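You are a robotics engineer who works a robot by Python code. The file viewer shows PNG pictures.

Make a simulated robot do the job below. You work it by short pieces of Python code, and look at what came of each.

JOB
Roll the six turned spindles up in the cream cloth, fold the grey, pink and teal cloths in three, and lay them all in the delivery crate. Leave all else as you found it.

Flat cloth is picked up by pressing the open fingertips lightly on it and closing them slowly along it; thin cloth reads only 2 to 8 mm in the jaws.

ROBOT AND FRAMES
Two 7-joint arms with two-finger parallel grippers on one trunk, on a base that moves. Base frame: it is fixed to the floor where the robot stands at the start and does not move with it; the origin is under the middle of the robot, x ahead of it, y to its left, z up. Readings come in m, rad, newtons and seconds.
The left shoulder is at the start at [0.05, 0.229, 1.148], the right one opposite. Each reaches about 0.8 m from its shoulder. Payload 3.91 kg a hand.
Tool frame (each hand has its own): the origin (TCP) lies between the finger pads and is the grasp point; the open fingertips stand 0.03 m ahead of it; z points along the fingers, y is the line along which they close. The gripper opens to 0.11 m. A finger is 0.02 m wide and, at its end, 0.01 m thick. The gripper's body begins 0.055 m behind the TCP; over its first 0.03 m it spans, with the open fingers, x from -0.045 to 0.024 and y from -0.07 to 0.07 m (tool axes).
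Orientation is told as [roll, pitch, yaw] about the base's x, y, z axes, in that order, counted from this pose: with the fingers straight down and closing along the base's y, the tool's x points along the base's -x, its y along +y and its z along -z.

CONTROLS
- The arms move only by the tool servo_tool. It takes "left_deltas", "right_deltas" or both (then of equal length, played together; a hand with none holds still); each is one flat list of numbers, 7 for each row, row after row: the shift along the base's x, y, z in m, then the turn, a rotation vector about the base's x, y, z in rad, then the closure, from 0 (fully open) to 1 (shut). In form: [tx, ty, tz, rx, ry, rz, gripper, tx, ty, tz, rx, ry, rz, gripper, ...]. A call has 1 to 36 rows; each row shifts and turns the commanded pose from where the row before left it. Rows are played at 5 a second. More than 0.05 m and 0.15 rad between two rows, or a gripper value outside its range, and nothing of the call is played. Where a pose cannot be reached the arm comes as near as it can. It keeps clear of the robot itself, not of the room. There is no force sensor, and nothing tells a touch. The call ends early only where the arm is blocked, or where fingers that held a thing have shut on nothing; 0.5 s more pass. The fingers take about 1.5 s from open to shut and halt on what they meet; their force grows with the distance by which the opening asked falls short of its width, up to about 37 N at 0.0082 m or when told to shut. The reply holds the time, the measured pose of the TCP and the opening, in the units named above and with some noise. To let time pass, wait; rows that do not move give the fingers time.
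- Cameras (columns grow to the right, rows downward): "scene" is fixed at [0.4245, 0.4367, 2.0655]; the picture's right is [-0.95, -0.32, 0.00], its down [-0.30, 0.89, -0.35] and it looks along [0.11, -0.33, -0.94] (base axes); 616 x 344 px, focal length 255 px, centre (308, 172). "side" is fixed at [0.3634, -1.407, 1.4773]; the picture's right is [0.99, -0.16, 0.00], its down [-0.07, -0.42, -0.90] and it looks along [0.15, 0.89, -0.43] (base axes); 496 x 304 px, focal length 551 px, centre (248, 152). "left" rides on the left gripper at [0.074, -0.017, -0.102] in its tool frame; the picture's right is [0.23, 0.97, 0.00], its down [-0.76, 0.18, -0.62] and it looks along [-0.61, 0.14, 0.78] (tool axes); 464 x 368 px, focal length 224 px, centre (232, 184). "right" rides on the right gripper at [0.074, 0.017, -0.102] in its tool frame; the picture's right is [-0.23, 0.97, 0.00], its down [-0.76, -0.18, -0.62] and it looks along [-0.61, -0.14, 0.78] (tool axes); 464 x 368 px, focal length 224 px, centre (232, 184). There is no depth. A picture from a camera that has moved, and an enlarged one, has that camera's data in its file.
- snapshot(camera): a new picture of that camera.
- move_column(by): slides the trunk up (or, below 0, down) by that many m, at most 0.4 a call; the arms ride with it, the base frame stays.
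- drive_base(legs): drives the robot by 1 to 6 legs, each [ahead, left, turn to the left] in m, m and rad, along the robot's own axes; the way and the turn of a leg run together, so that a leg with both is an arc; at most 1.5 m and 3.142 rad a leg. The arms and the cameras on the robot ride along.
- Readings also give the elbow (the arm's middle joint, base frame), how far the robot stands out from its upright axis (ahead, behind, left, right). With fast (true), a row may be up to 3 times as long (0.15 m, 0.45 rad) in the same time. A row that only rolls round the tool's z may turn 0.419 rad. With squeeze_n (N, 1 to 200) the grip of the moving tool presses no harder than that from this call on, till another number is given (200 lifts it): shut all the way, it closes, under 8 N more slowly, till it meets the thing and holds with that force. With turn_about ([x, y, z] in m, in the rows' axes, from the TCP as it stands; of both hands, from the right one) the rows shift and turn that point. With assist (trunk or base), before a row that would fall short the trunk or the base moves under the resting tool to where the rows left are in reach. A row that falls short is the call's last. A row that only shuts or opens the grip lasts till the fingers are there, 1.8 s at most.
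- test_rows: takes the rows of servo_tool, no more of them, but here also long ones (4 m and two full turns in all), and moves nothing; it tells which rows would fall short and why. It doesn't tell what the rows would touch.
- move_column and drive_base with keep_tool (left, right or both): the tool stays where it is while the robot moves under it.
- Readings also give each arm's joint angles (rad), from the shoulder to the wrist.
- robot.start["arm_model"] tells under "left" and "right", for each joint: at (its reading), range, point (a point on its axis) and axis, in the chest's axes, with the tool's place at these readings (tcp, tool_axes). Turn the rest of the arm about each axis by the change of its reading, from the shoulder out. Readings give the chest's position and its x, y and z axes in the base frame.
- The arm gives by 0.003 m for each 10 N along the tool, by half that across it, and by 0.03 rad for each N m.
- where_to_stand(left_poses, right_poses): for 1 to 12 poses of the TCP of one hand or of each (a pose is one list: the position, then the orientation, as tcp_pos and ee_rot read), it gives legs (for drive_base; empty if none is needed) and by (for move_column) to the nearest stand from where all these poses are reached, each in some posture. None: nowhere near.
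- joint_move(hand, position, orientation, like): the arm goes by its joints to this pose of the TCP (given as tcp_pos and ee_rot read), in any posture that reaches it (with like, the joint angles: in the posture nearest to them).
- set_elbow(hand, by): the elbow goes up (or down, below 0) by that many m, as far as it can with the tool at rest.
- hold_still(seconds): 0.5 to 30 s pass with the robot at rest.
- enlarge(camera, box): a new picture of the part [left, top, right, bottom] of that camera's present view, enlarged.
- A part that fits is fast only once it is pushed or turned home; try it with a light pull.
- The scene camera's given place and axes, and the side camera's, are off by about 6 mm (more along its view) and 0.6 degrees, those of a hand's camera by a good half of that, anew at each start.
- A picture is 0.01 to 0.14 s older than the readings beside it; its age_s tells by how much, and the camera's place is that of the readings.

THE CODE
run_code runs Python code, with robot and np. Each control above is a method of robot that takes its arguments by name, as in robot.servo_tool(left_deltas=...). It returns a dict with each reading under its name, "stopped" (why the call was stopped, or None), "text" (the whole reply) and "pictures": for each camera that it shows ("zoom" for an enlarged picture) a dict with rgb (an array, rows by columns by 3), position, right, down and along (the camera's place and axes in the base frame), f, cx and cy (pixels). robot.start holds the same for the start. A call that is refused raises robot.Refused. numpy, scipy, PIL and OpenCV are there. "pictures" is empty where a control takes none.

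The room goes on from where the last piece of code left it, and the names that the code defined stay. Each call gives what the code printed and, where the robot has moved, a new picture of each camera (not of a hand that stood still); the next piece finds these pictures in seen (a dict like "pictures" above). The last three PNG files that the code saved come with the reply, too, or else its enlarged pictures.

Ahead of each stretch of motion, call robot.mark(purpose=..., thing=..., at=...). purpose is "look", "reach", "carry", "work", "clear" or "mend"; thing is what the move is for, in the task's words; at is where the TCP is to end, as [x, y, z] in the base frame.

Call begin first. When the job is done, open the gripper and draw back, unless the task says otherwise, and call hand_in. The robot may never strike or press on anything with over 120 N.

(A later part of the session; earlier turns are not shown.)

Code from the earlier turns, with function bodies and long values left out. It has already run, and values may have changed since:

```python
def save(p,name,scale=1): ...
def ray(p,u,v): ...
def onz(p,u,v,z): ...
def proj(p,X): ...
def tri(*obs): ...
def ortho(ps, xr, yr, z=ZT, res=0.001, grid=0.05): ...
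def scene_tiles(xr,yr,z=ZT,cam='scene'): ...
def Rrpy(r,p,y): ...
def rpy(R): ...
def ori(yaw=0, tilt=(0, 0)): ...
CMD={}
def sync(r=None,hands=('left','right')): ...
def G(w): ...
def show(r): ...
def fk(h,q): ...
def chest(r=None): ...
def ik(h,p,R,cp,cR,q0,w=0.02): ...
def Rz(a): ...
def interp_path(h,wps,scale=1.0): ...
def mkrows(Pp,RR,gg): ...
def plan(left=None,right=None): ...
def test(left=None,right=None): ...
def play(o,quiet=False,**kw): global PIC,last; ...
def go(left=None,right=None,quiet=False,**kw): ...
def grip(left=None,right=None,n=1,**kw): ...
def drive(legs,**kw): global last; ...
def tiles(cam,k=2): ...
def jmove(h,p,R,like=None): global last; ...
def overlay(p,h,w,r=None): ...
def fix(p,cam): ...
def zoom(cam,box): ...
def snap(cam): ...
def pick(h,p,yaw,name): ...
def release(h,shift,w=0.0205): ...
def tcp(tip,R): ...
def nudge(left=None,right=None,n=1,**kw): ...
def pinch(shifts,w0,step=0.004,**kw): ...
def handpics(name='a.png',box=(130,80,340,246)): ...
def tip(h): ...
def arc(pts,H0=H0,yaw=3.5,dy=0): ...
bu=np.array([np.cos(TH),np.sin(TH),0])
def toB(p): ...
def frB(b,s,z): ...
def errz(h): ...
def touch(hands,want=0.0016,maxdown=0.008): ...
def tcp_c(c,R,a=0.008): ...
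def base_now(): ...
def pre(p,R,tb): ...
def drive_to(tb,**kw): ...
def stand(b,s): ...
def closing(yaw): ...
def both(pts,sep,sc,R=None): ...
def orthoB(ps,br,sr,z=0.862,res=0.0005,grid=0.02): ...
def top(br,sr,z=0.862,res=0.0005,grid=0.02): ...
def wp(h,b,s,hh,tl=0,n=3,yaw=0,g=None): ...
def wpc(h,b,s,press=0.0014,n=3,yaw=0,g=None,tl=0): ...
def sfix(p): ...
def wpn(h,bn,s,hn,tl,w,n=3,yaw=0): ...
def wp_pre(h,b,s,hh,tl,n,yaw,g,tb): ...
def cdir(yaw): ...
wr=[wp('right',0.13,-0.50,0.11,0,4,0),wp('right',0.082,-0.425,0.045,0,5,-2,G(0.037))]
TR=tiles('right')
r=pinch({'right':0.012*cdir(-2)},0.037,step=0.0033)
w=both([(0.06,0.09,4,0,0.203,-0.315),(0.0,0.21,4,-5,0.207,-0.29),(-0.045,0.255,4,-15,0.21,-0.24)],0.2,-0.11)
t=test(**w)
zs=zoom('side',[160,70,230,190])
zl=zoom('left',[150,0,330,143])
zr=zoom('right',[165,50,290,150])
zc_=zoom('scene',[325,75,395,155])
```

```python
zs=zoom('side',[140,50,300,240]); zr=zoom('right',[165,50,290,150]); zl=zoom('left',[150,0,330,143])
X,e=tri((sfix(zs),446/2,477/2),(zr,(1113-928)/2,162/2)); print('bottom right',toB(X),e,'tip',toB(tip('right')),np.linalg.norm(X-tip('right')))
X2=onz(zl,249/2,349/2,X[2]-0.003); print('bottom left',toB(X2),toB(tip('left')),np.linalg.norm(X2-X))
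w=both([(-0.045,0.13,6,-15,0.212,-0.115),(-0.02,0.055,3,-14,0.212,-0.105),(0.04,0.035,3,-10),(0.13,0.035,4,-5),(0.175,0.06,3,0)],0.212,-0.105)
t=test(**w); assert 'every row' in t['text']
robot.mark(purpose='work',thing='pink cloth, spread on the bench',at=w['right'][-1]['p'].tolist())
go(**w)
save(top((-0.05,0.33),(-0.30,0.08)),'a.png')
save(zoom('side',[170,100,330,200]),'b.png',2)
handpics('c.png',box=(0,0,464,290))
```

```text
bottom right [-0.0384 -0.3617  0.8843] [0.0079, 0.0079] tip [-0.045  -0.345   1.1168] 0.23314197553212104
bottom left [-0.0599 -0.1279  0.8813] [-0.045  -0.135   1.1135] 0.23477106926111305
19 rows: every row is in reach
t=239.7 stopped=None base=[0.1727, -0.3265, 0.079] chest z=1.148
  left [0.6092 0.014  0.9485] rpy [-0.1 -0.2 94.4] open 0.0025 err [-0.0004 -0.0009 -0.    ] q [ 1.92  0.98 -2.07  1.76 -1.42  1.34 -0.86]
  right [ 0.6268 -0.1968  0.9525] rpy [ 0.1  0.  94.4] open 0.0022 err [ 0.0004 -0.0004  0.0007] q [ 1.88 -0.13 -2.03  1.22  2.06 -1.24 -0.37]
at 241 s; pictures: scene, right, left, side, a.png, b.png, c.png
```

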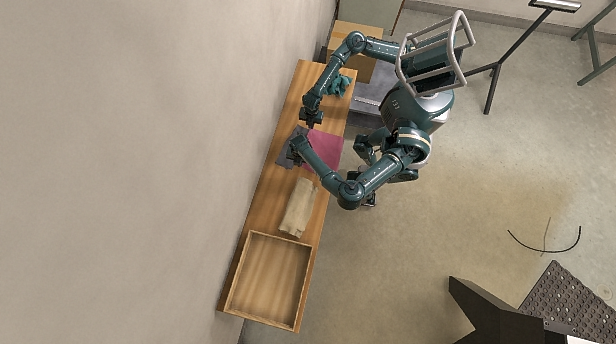

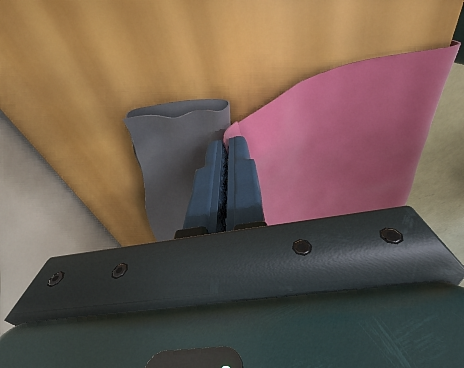

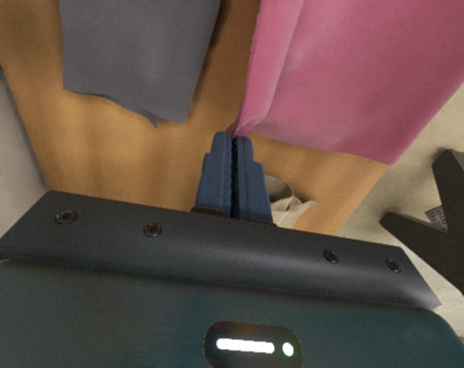

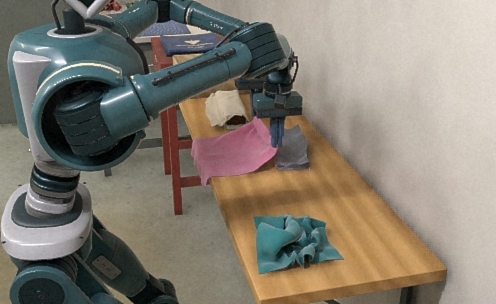

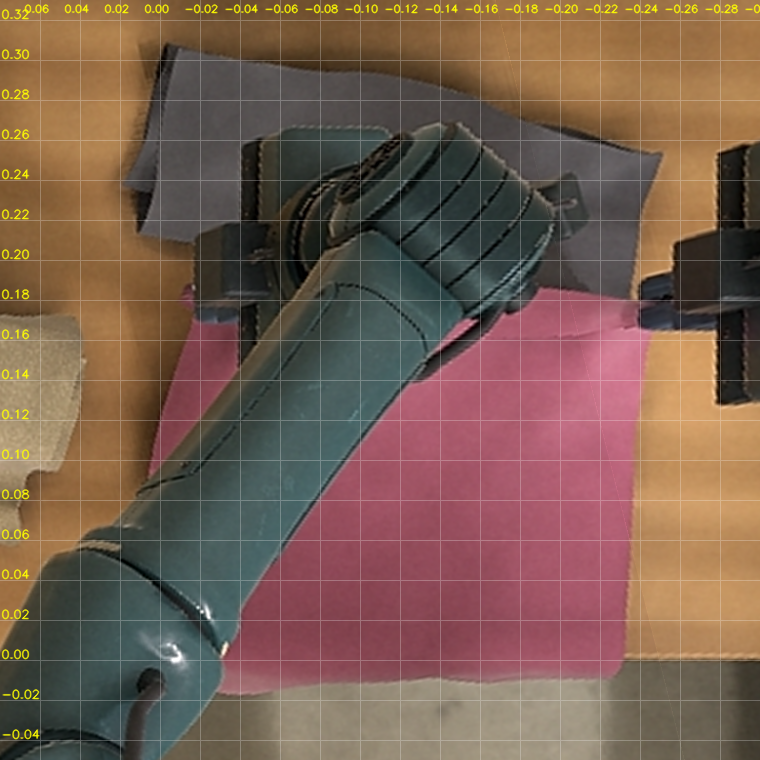

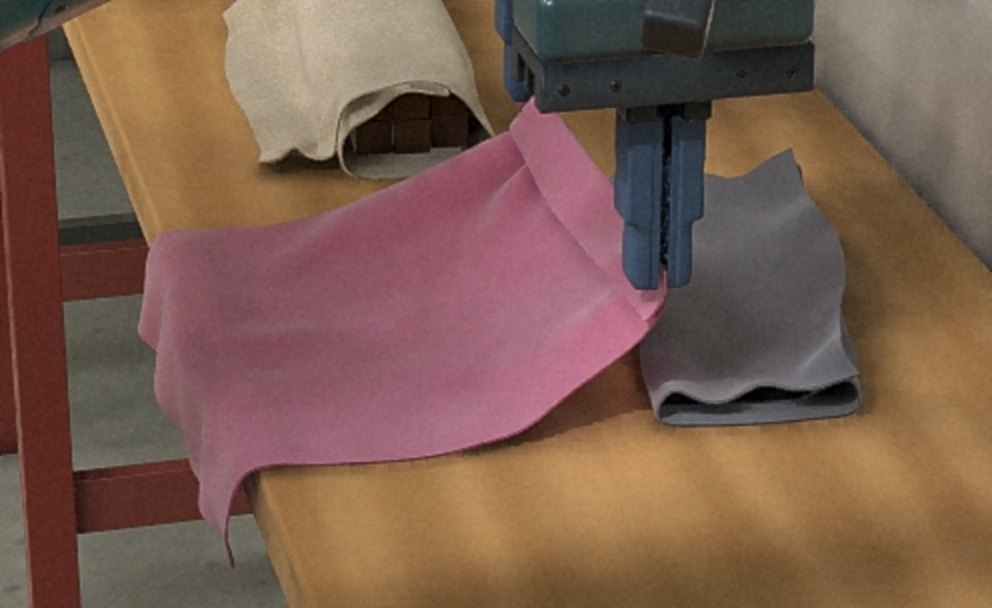

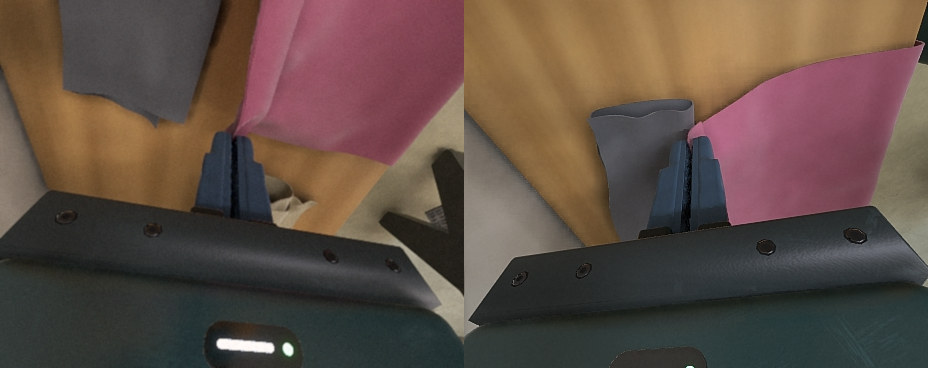

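```python
w=both([(0.193,0.068,3,4)],0.212,-0.105)
go(**w)
zs=zoom('side',[170,100,330,200]); save(zs,'b.png',2)
save(top((-0.05,0.25),(-0.30,0.08)),'a.png')
TL=tiles('left');TR=tiles('right')
save(np.hstack([orthoB(TL,(-0.05,0.2),(-0.10,0.06),z=0.8595,res=0.0004),orthoB(TR,(-0.05,0.2),(-0.27,-0.10),z=0.863,res=0.0004)]),'c.png')
```

```text
t=242.3 stopped=None base=[0.1727, -0.3266, 0.079] chest z=1.148
  left [0.6246 0.0157 0.9564] rpy [-3.8  0.  94.4] open 0.0025 err [-0.0008 -0.0005 -0.    ] q [ 1.93  0.98 -2.05  1.75 -1.45  1.31 -0.86]
  right [ 0.642  -0.196   0.9597] rpy [-4.1  0.1 94.4] open 0.0022 err [-0.0003 -0.0008 -0.    ] q [ 1.9  -0.14 -2.04  1.22  2.01 -1.22 -0.36]
at 242 s; pictures: scene, right, left, side, b.png, a.png, c.png
```

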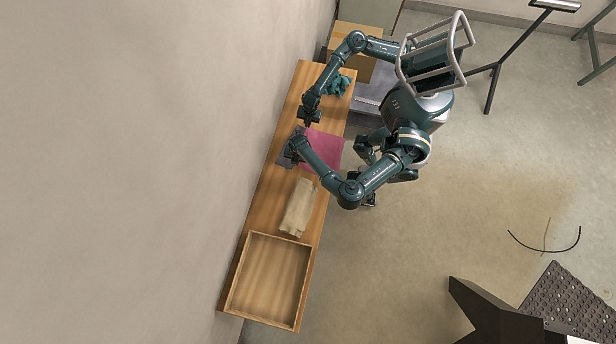

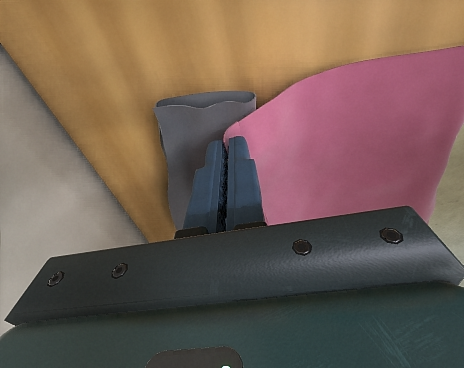

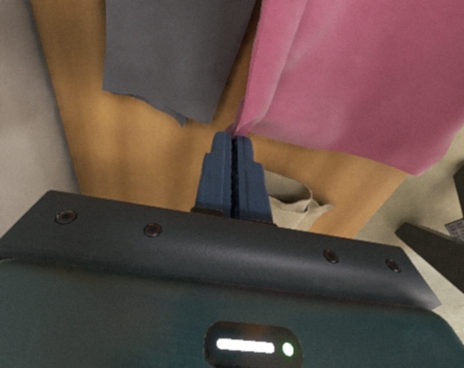

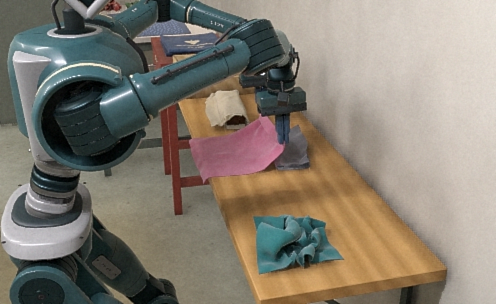

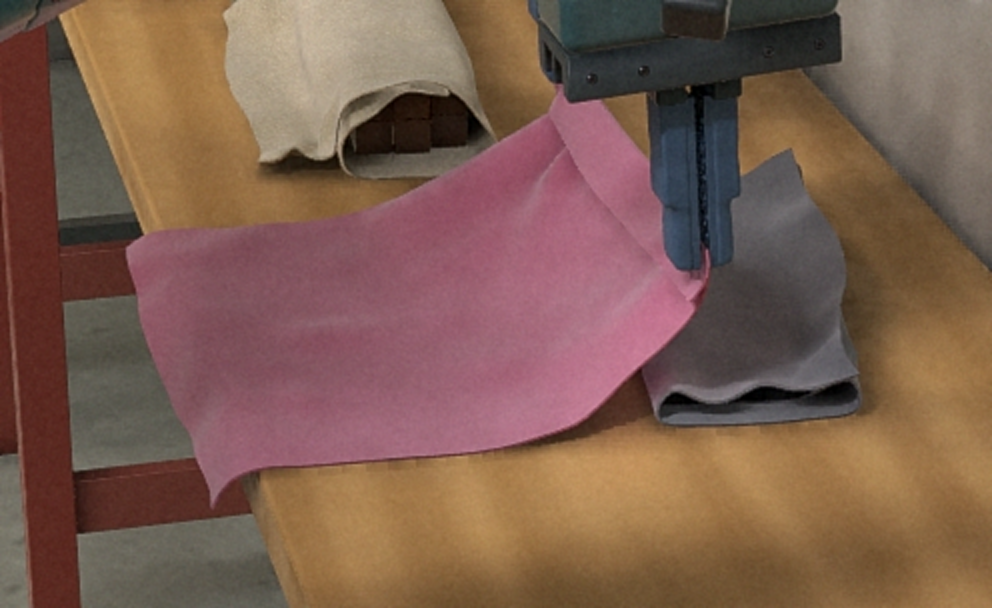

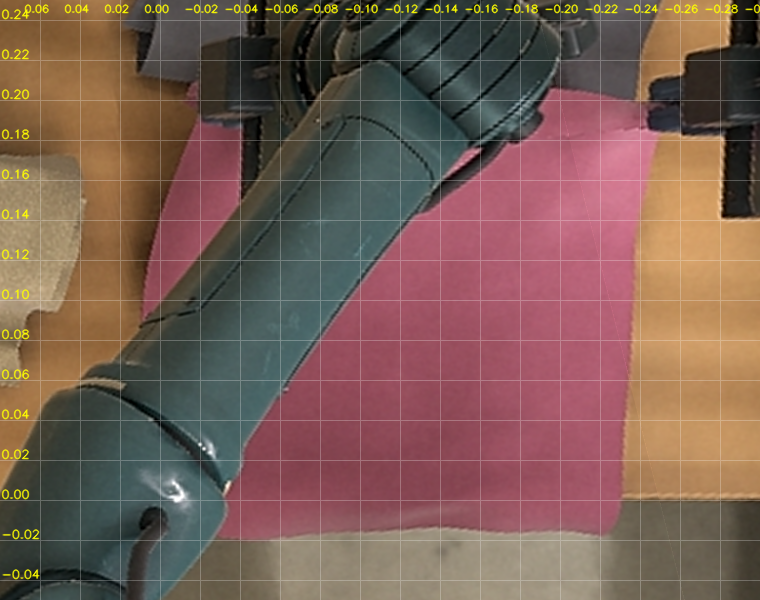

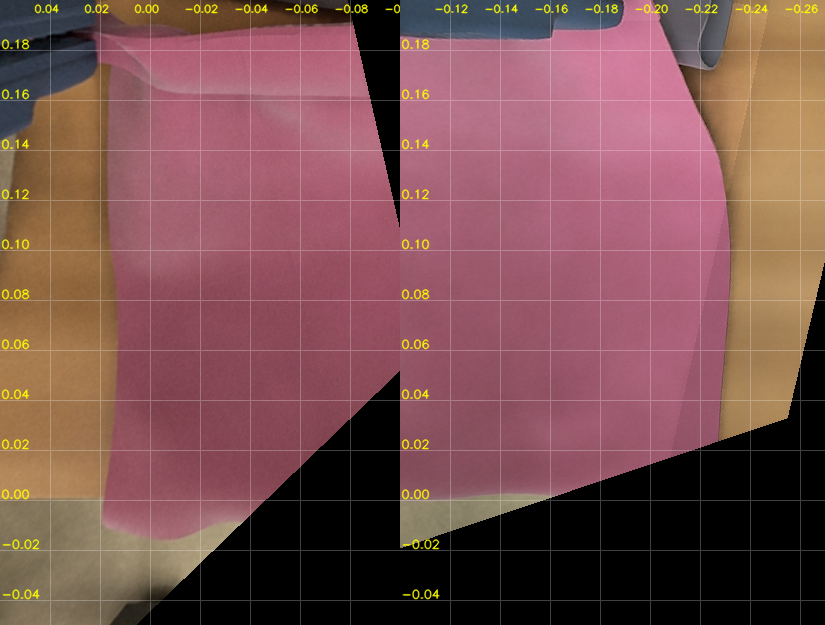

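```python
w=both([(0.172,0.056,3,4),(0.145,0.048,3,8),(0.118,0.030,3,12),(0.098,0.009,3,15)],0.214,-0.108)
robot.mark(purpose='work',thing='pink cloth, far third folded over',at=w['right'][-1]['p'].tolist())
t=test(**w); assert 'every row' in t['text']
go(**w)
zs=zoom('side',[180,110,300,195]); save(zs,'b.png',2)
save(top((-0.05,0.25),(-0.30,0.08)),'a.png')
handpics('c.png',box=(60,0,400,270))
```

```text
12 rows: every row is in reach
t=245.4 stopped=None base=[0.1727, -0.3266, 0.079] chest z=1.148
  left [0.5247 0.0051 0.8958] rpy [-14.9  -0.1  94.4] open 0.0025 err [-0.0005 -0.0011 -0.0007] q [ 1.84  1.31 -2.13  2.26 -1.94  1.16 -0.54]
  right [ 0.5424 -0.2081  0.8995] rpy [-14.6  -0.2  94.6] open 0.0022 err [ 0.0002 -0.001  -0.0003] q [ 1.98 -0.17 -2.13  1.73  1.65 -0.96  0.26]
at 247 s; pictures: scene, right, left, side, b.png, a.png, c.png
```

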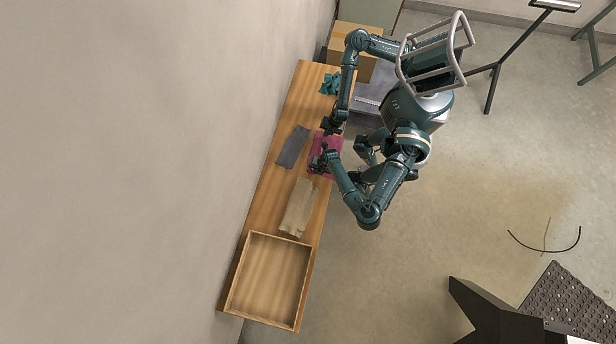

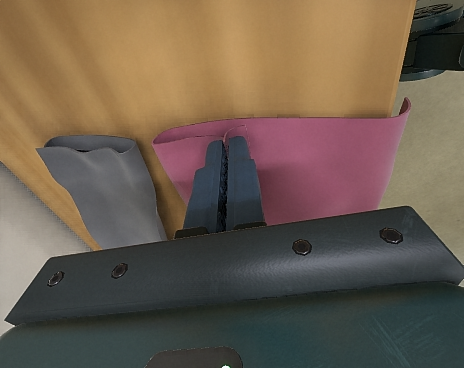

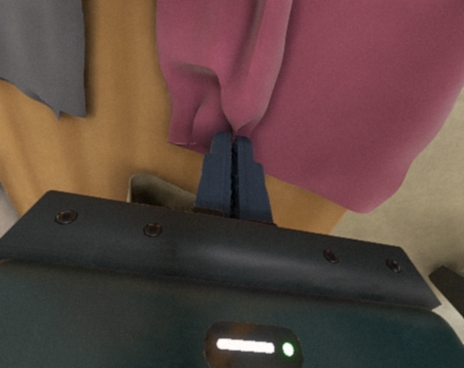

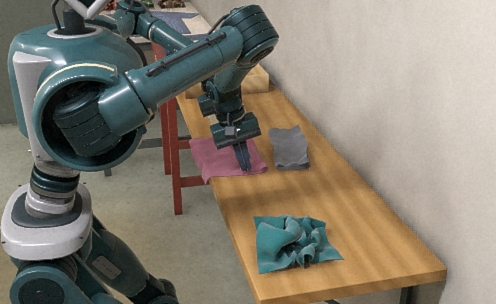

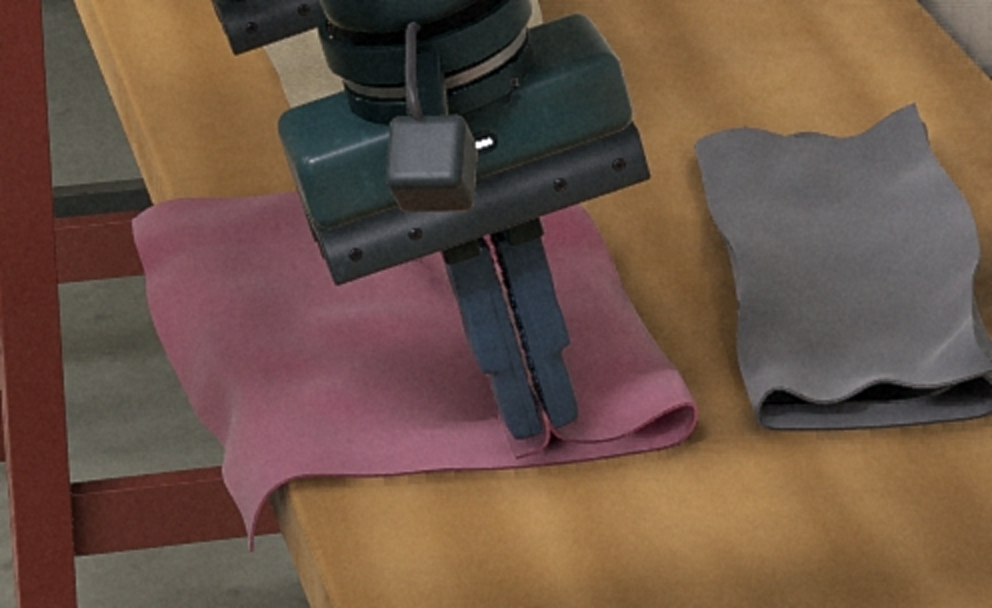

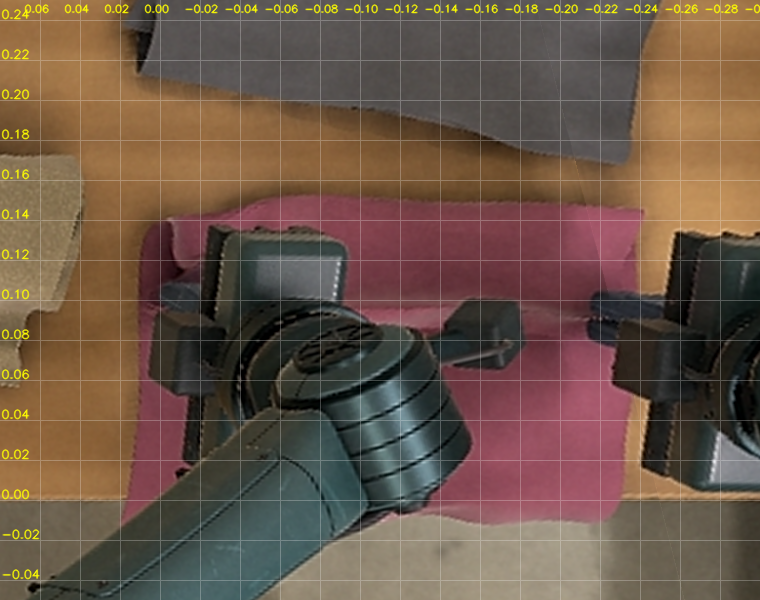

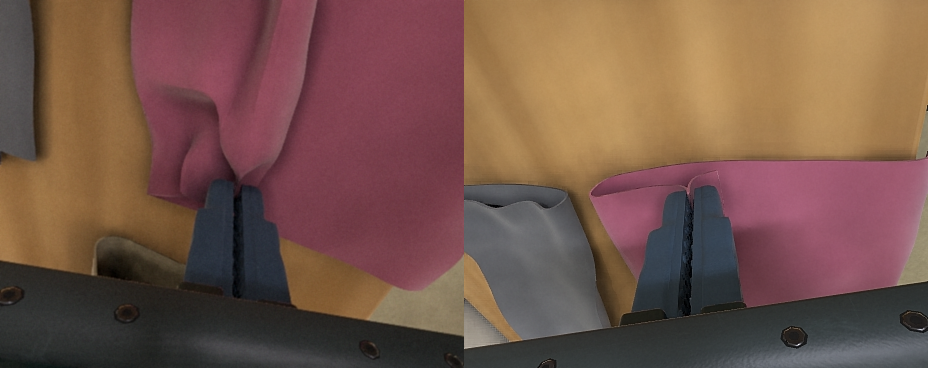

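```python
w=both([(0.084,0.011,4,12),(0.06,0.035,3,14),(0.0,0.05,4,18)],0.216,-0.108)
for h in w: w[h][0]['g']=G(0.026); w[h][2]['g']=G(0.034)
robot.mark(purpose='clear',thing='far third of the pink cloth',at=w['right'][-1]['p'].tolist())
t=test(**w); print(t['text'])
assert 'every row' in t['text']
go(**w)
zs=zoom('side',[180,110,300,195]); save(zs,'b.png',2)
save(top((-0.05,0.25),(-0.30,0.08)),'a.png')
handpics('c.png',box=(0,0,400,300))
```

```text
11 rows: left hand would fall short: row 9, 10, 11 (row 9: joint 4 at its end (1 is at the shoulder); short by 0.008 m and 0.017 rad; the last pose is in reach with the trunk moved by 0.1 m; with assist the robot looks for a place from which the rows are in reach)
left hand would fall short: row 9, 10, 11 (row 9: joint 4 at its end (1 is at the shoulder); short by 0.008 m and 0.017 rad; the last pose is in reach with the trunk moved by 0.1 m; with assist the robot looks for a place from which the rows are in reach)
Traceback (most recent call last):
  File "code93", line 6, in <module>
    assert 'every row' in t['text']
           ^^^^^^^^^^^^^^^^^^^^^^^^
AssertionError
at 247 s; pictures: scene, side
```

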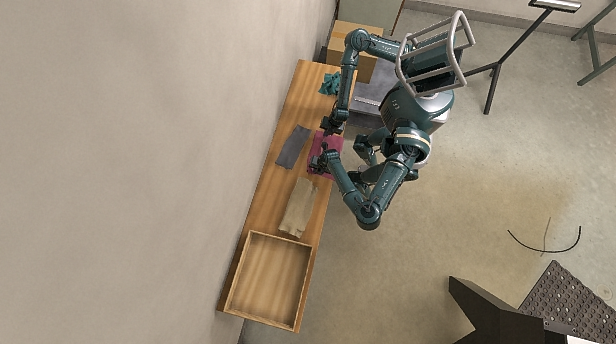

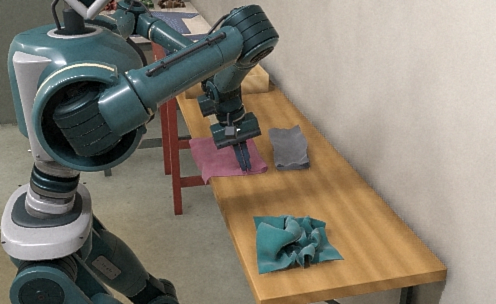

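```python
zs=zoom('side',[178,128,238,192]); save(zs,'b.png',2)
zl=zoom('left',[300,110,464,240]); zr=zoom('right',[330,70,464,176])
save(np.hstack([zl['rgb'],zr['rgb']]),'a.png',2)
```

```text
at 249 s; pictures: b.png, a.png
```

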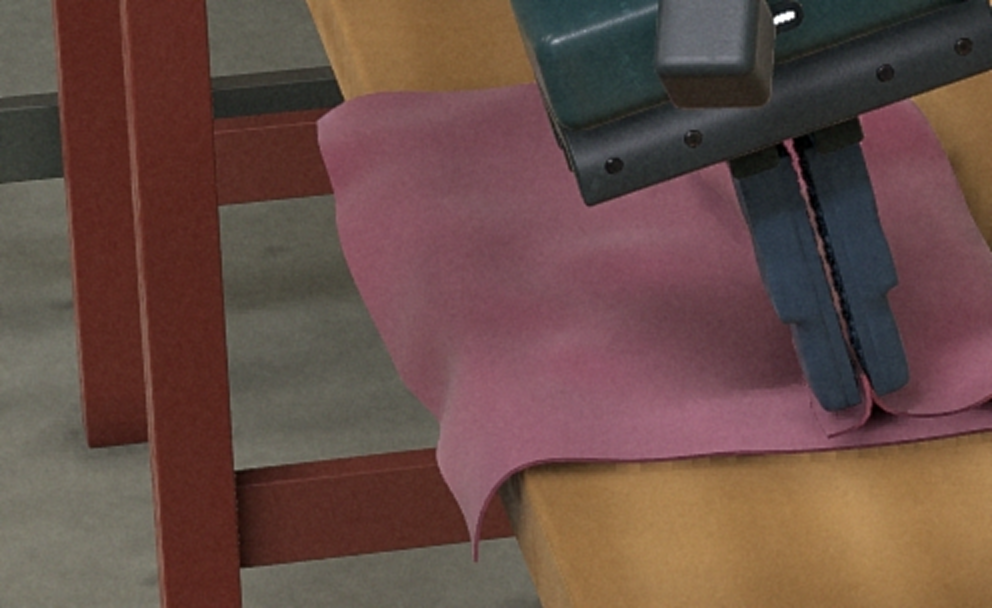

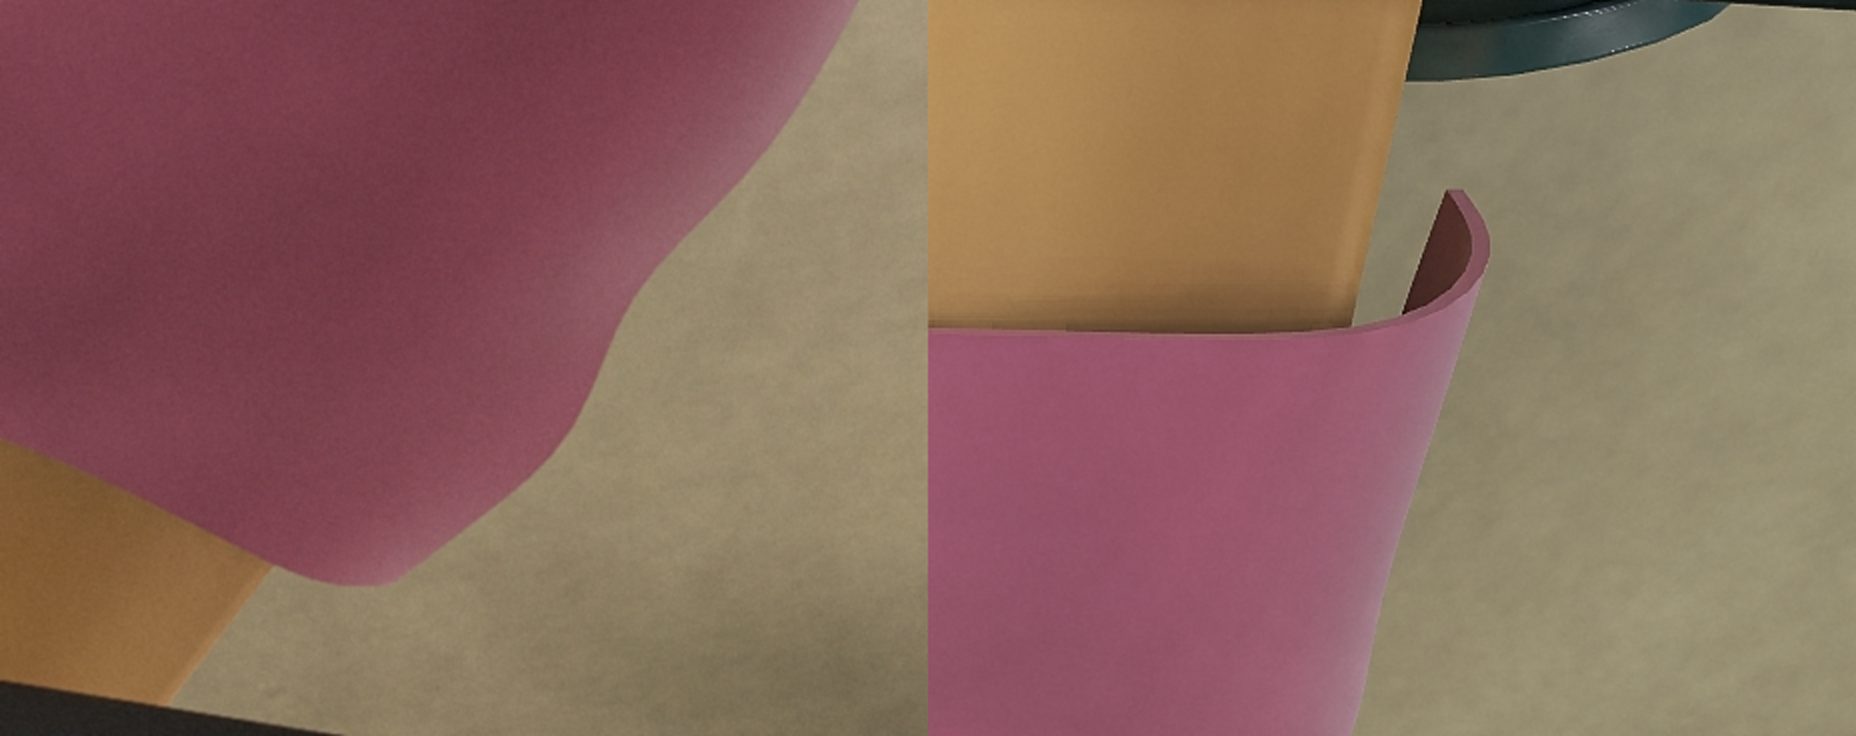

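```python
robot.mark(purpose='work',thing='pink cloth, slid 16 mm onto the bench',at=(CMD['right']['p']+0.016*bu).tolist())
nudge([0,0,-0.004],[0,0,-0.003],n=2,quiet=True)
touch(['left','right'],want=0.0011,maxdown=0.005)
nudge(0.016*bu,0.016*bu,n=4)
zs=zoom('side',[180,110,300,195]); save(zs,'b.png',2)
save(top((-0.05,0.25),(-0.30,0.08)),'a.png')
handpics('c.png',box=(100,40,464,300))
```

```text
left give 0.0011 lowest tip z 0.8626 at [0.5324 0.0064]
right give 0.0011 lowest tip z 0.8677 at [ 0.5503 -0.2073]
t=252.3 stopped=None base=[0.1727, -0.3265, 0.079] chest z=1.149
  left [0.5399 0.0073 0.8914] rpy [-14.9  -0.1  94.4] open 0.0025 err [-0.0013 -0.0001  0.0009] q [ 1.82  1.26 -2.12  2.2  -1.93  1.13 -0.55]
  right [ 0.5575 -0.2071  0.8969] rpy [-14.9   0.1  94.5] open 0.0022 err [-0.0007 -0.0012  0.0012] q [ 1.93 -0.16 -2.13  1.68  1.62 -1.    0.22]
at 252 s; pictures: scene, right, left, side, b.png, a.png, c.png
```

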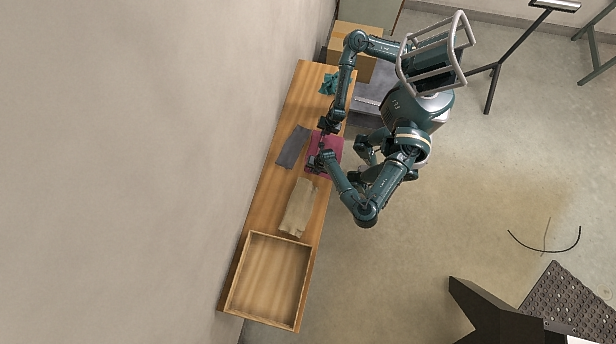

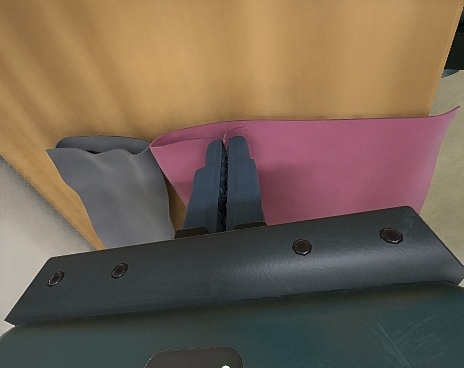

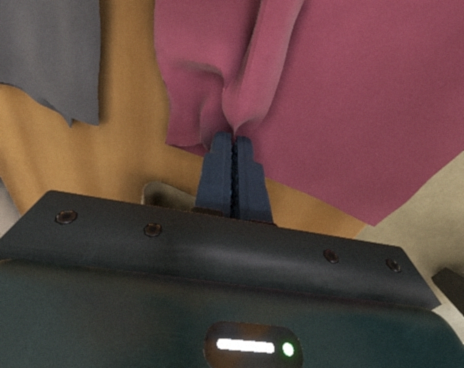

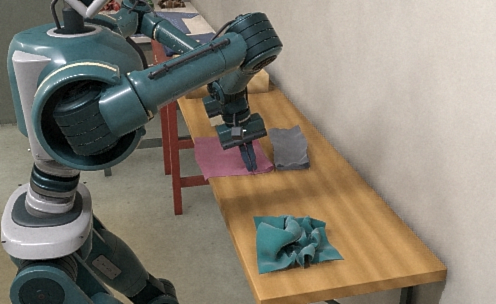

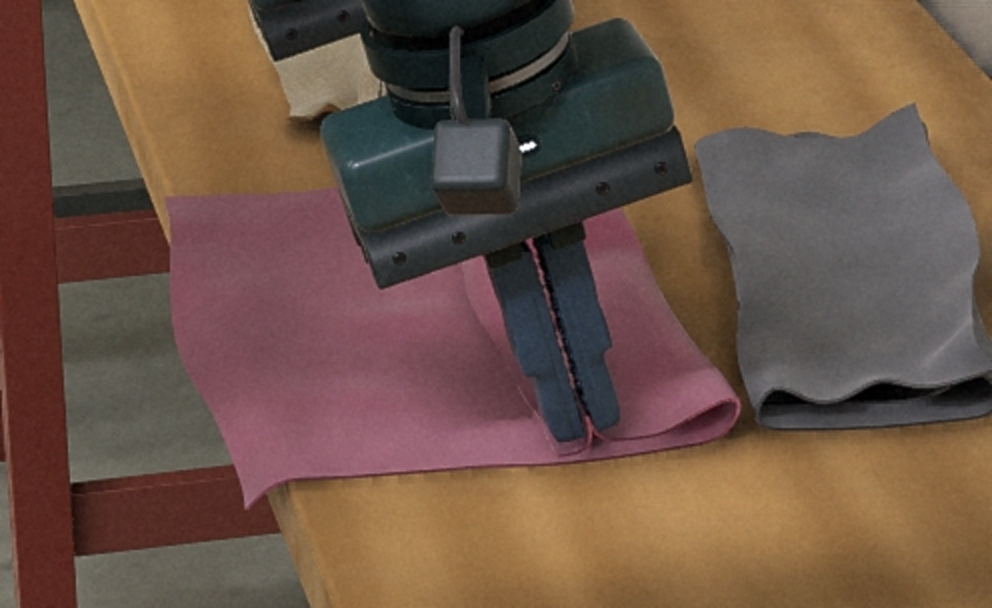

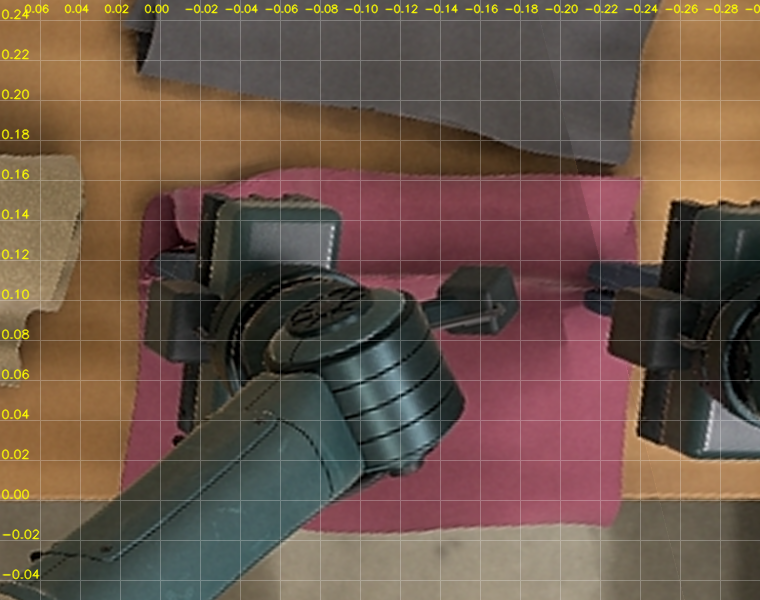

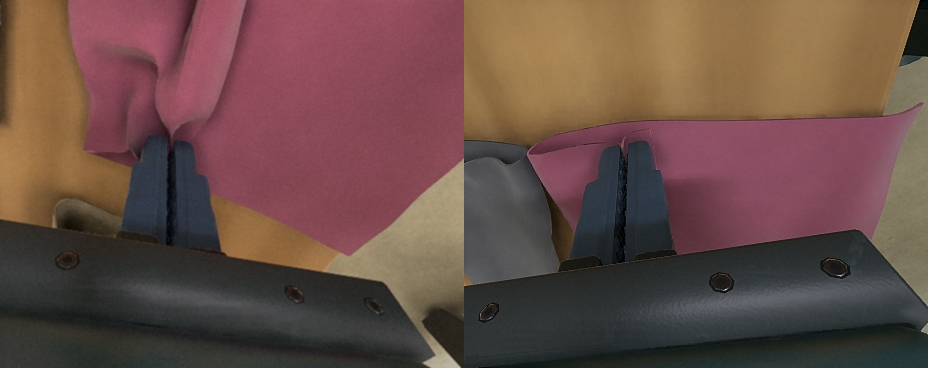

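```python
import inspect
save(top((-0.06,0.38),(-0.7,0.36),res=0.001),'a.png')
save(np.hstack([snap('left')['rgb'],snap('right')['rgb']]),'b.png',1.5)
save(snap('side'),'c.png',2)
```

```text
at 252 s; pictures: a.png, b.png, c.png
```

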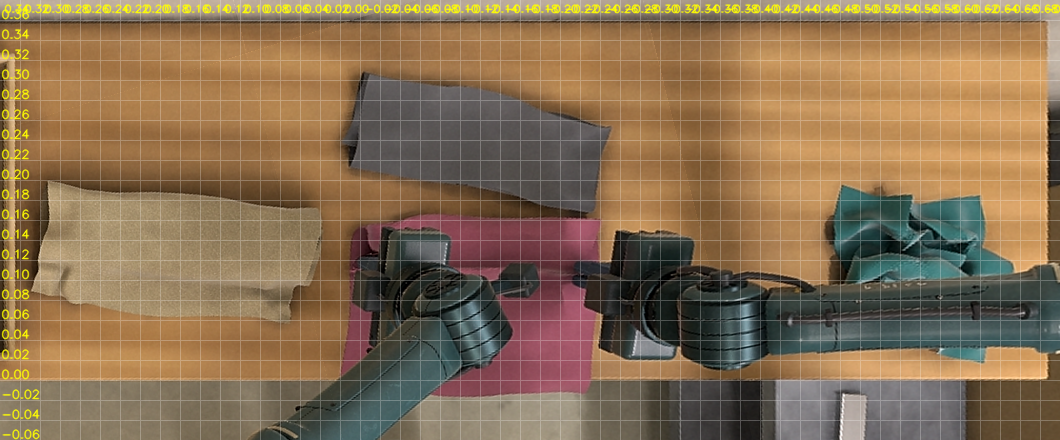

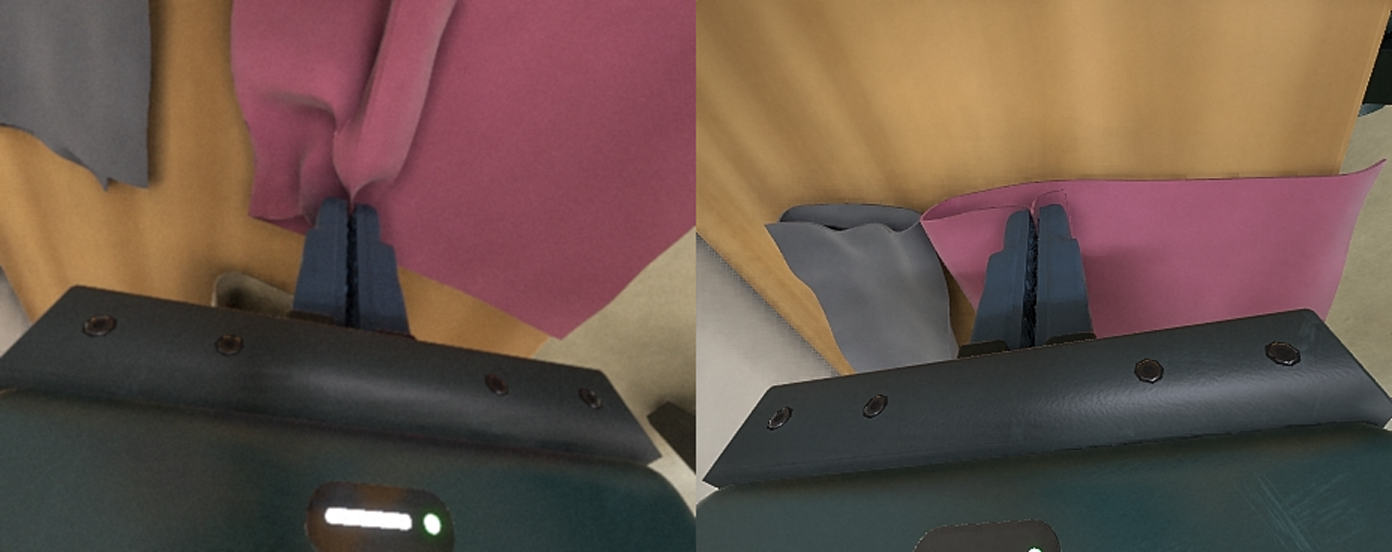

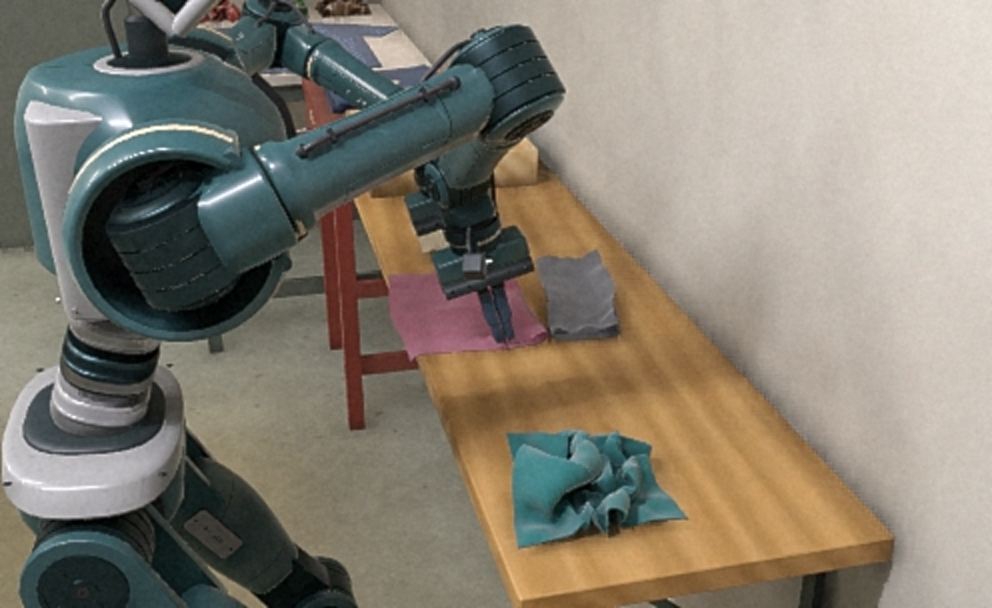

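```python
for h in ('left','right'): print(h,toB(tip(h)))
robot.mark(purpose='clear',thing='pink cloth',at=list(map(float,CMD['left']['p']+[-0.05,0,0.05])))
w={}
for h,s in (('left',-0.001),('right',-0.215)):
    b0=toB(tip(h))[0]
    w[h]=[wp(h,b0,s,0.007,15,1,0,1.0),wp(h,b0-0.006,s,0.009,15,2,0,G(0.012)),wp(h,b0-0.015,s,0.011,15,3,0,G(0.028)),wp(h,b0-0.022,s,0.03,15,2,0,G(0.034)),wp(h,b0-0.045,s,0.06,15,3,0,G(0.034))]
t=test(**w)
if 'every row' in t['text']:
    go(**w)
    save(top((-0.06,0.38),(-0.4,0.1),res=0.0005),'a.png')
    save(np.hstack([snap('left')['rgb'],snap('right')['rgb']]),'b.png',1.5)
    save(zoom('side',(170,100,330,200)),'c.png',2)
```

```text
left [ 0.114  -0.001   0.8615]
right [ 0.114  -0.215   0.8667]
11 rows: every row is in reach
t=255.0 stopped=None base=[0.1727, -0.3265, 0.079] chest z=1.149
  left [0.4961 0.0036 0.9473] rpy [-14.8   0.   94.5] open 0.0342 err [-0.0002 -0.0003 -0.0002] q [ 1.93  1.42 -2.03  2.39 -1.82  1.32 -0.58]
  right [ 0.5138 -0.2104  0.9512] rpy [-14.8   0.1  94.5] open 0.0338 err [ 0.0005 -0.0009  0.0004] q [ 2.07 -0.12 -2.    1.83  1.7  -1.08  0.3 ]
at 255 s; pictures: scene, right, left, side, a.png, b.png, c.png
```

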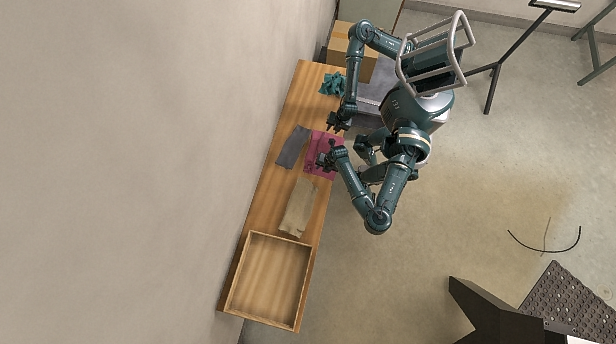

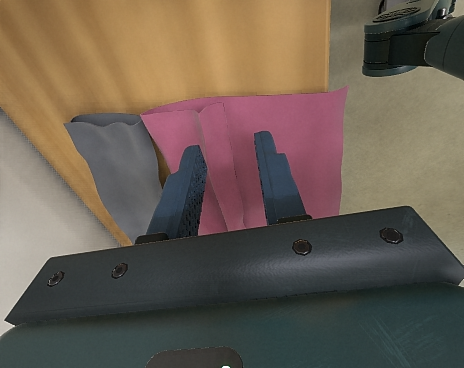

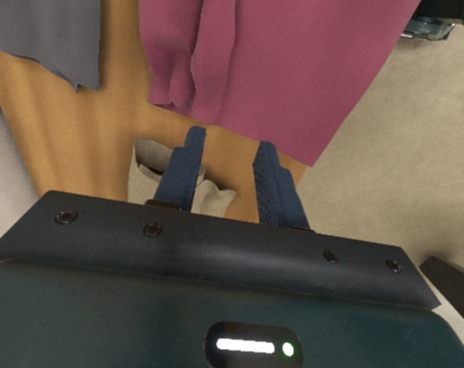

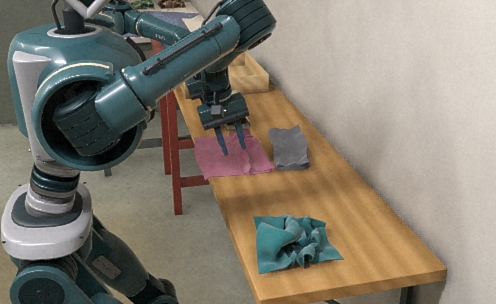

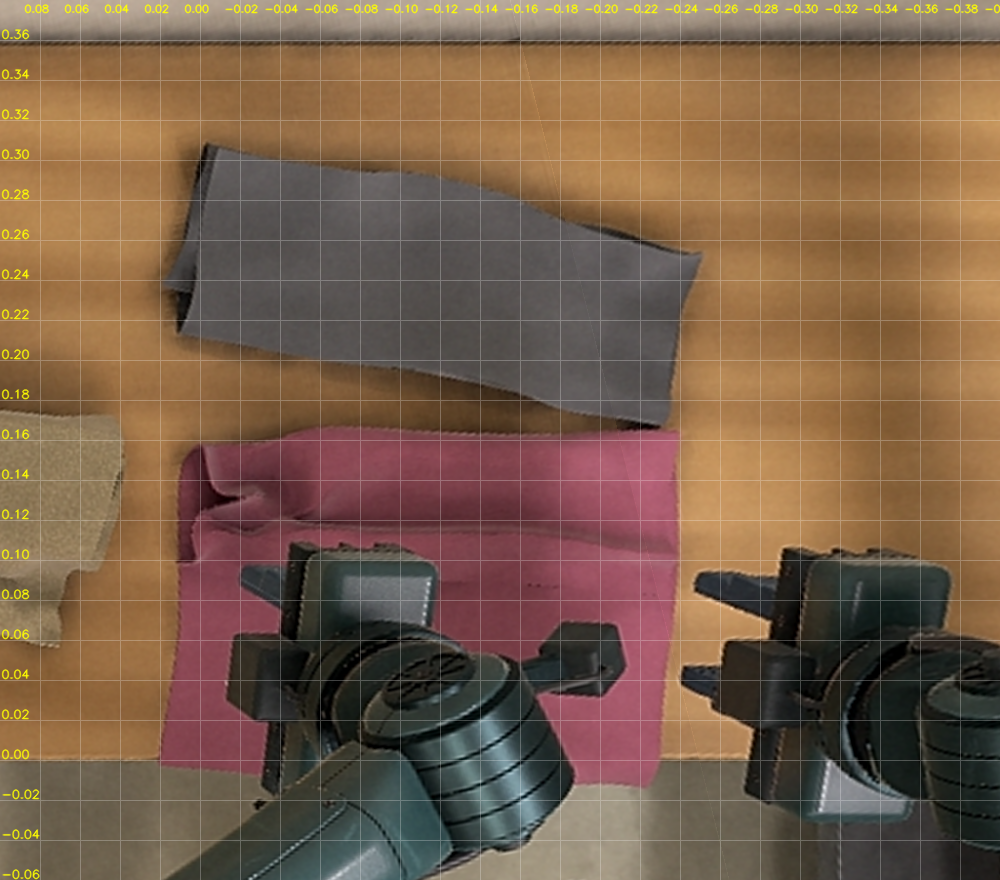

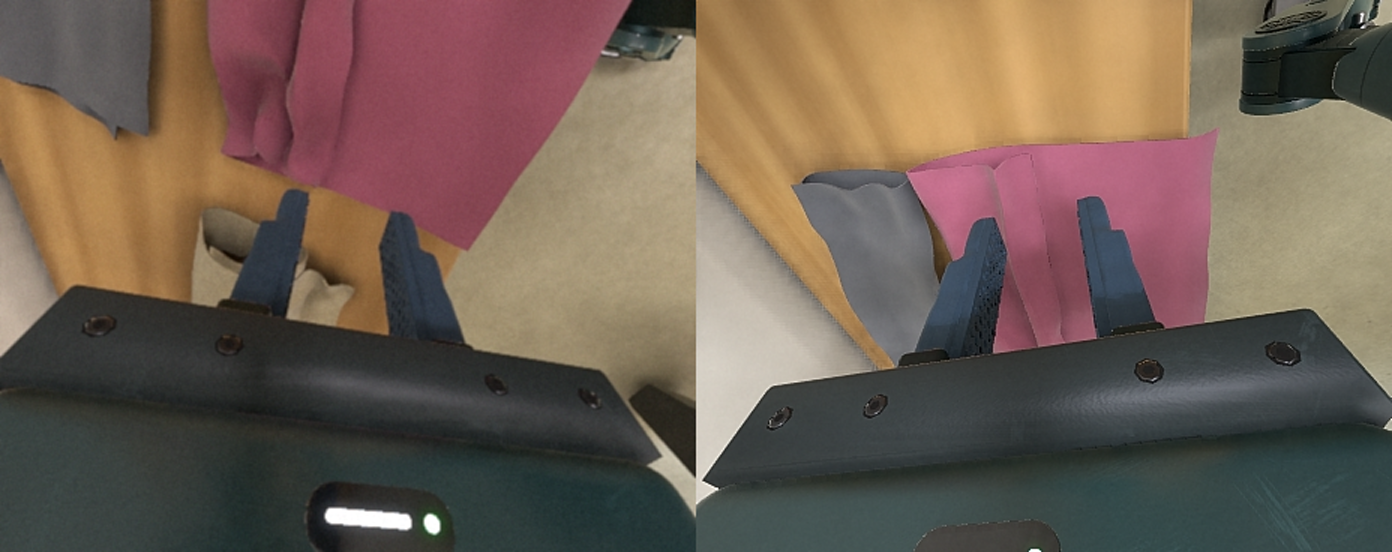

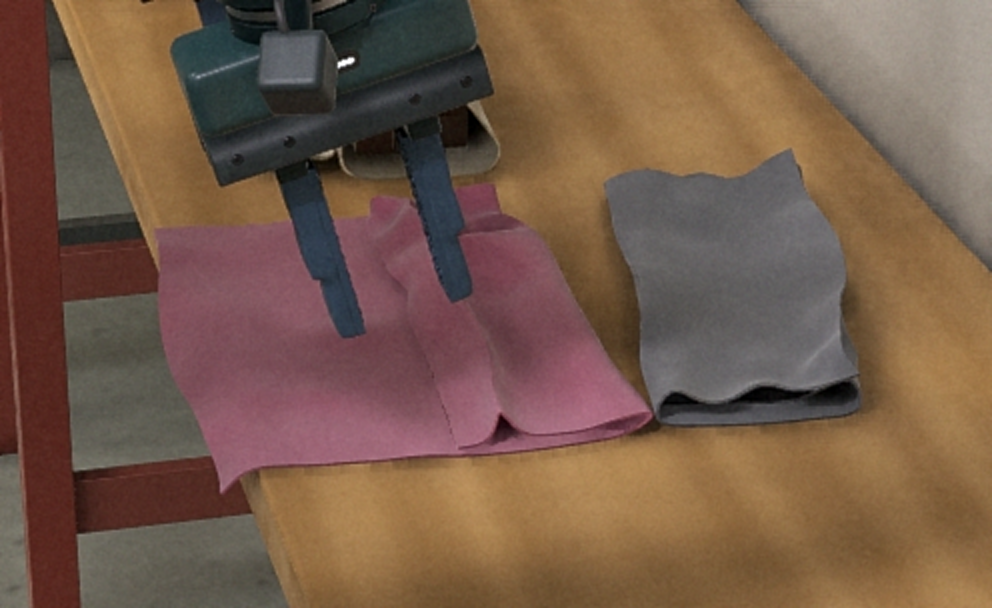

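```python
a=zoom('left',(110,0,330,175)); b=zoom('right',(130,60,360,240))
save(np.hstack([a['rgb'],b['rgb']]),'a.png',1.5)
save(zoom('side',(215,120,285,175)),'b.png',2)
save(orthoB(tiles('left'),(-0.04,0.18),(-0.12,0.04),z=0.862,res=0.00025,grid=0.02),'c.png')
```

```text
at 255 s; pictures: a.png, b.png, c.png
```

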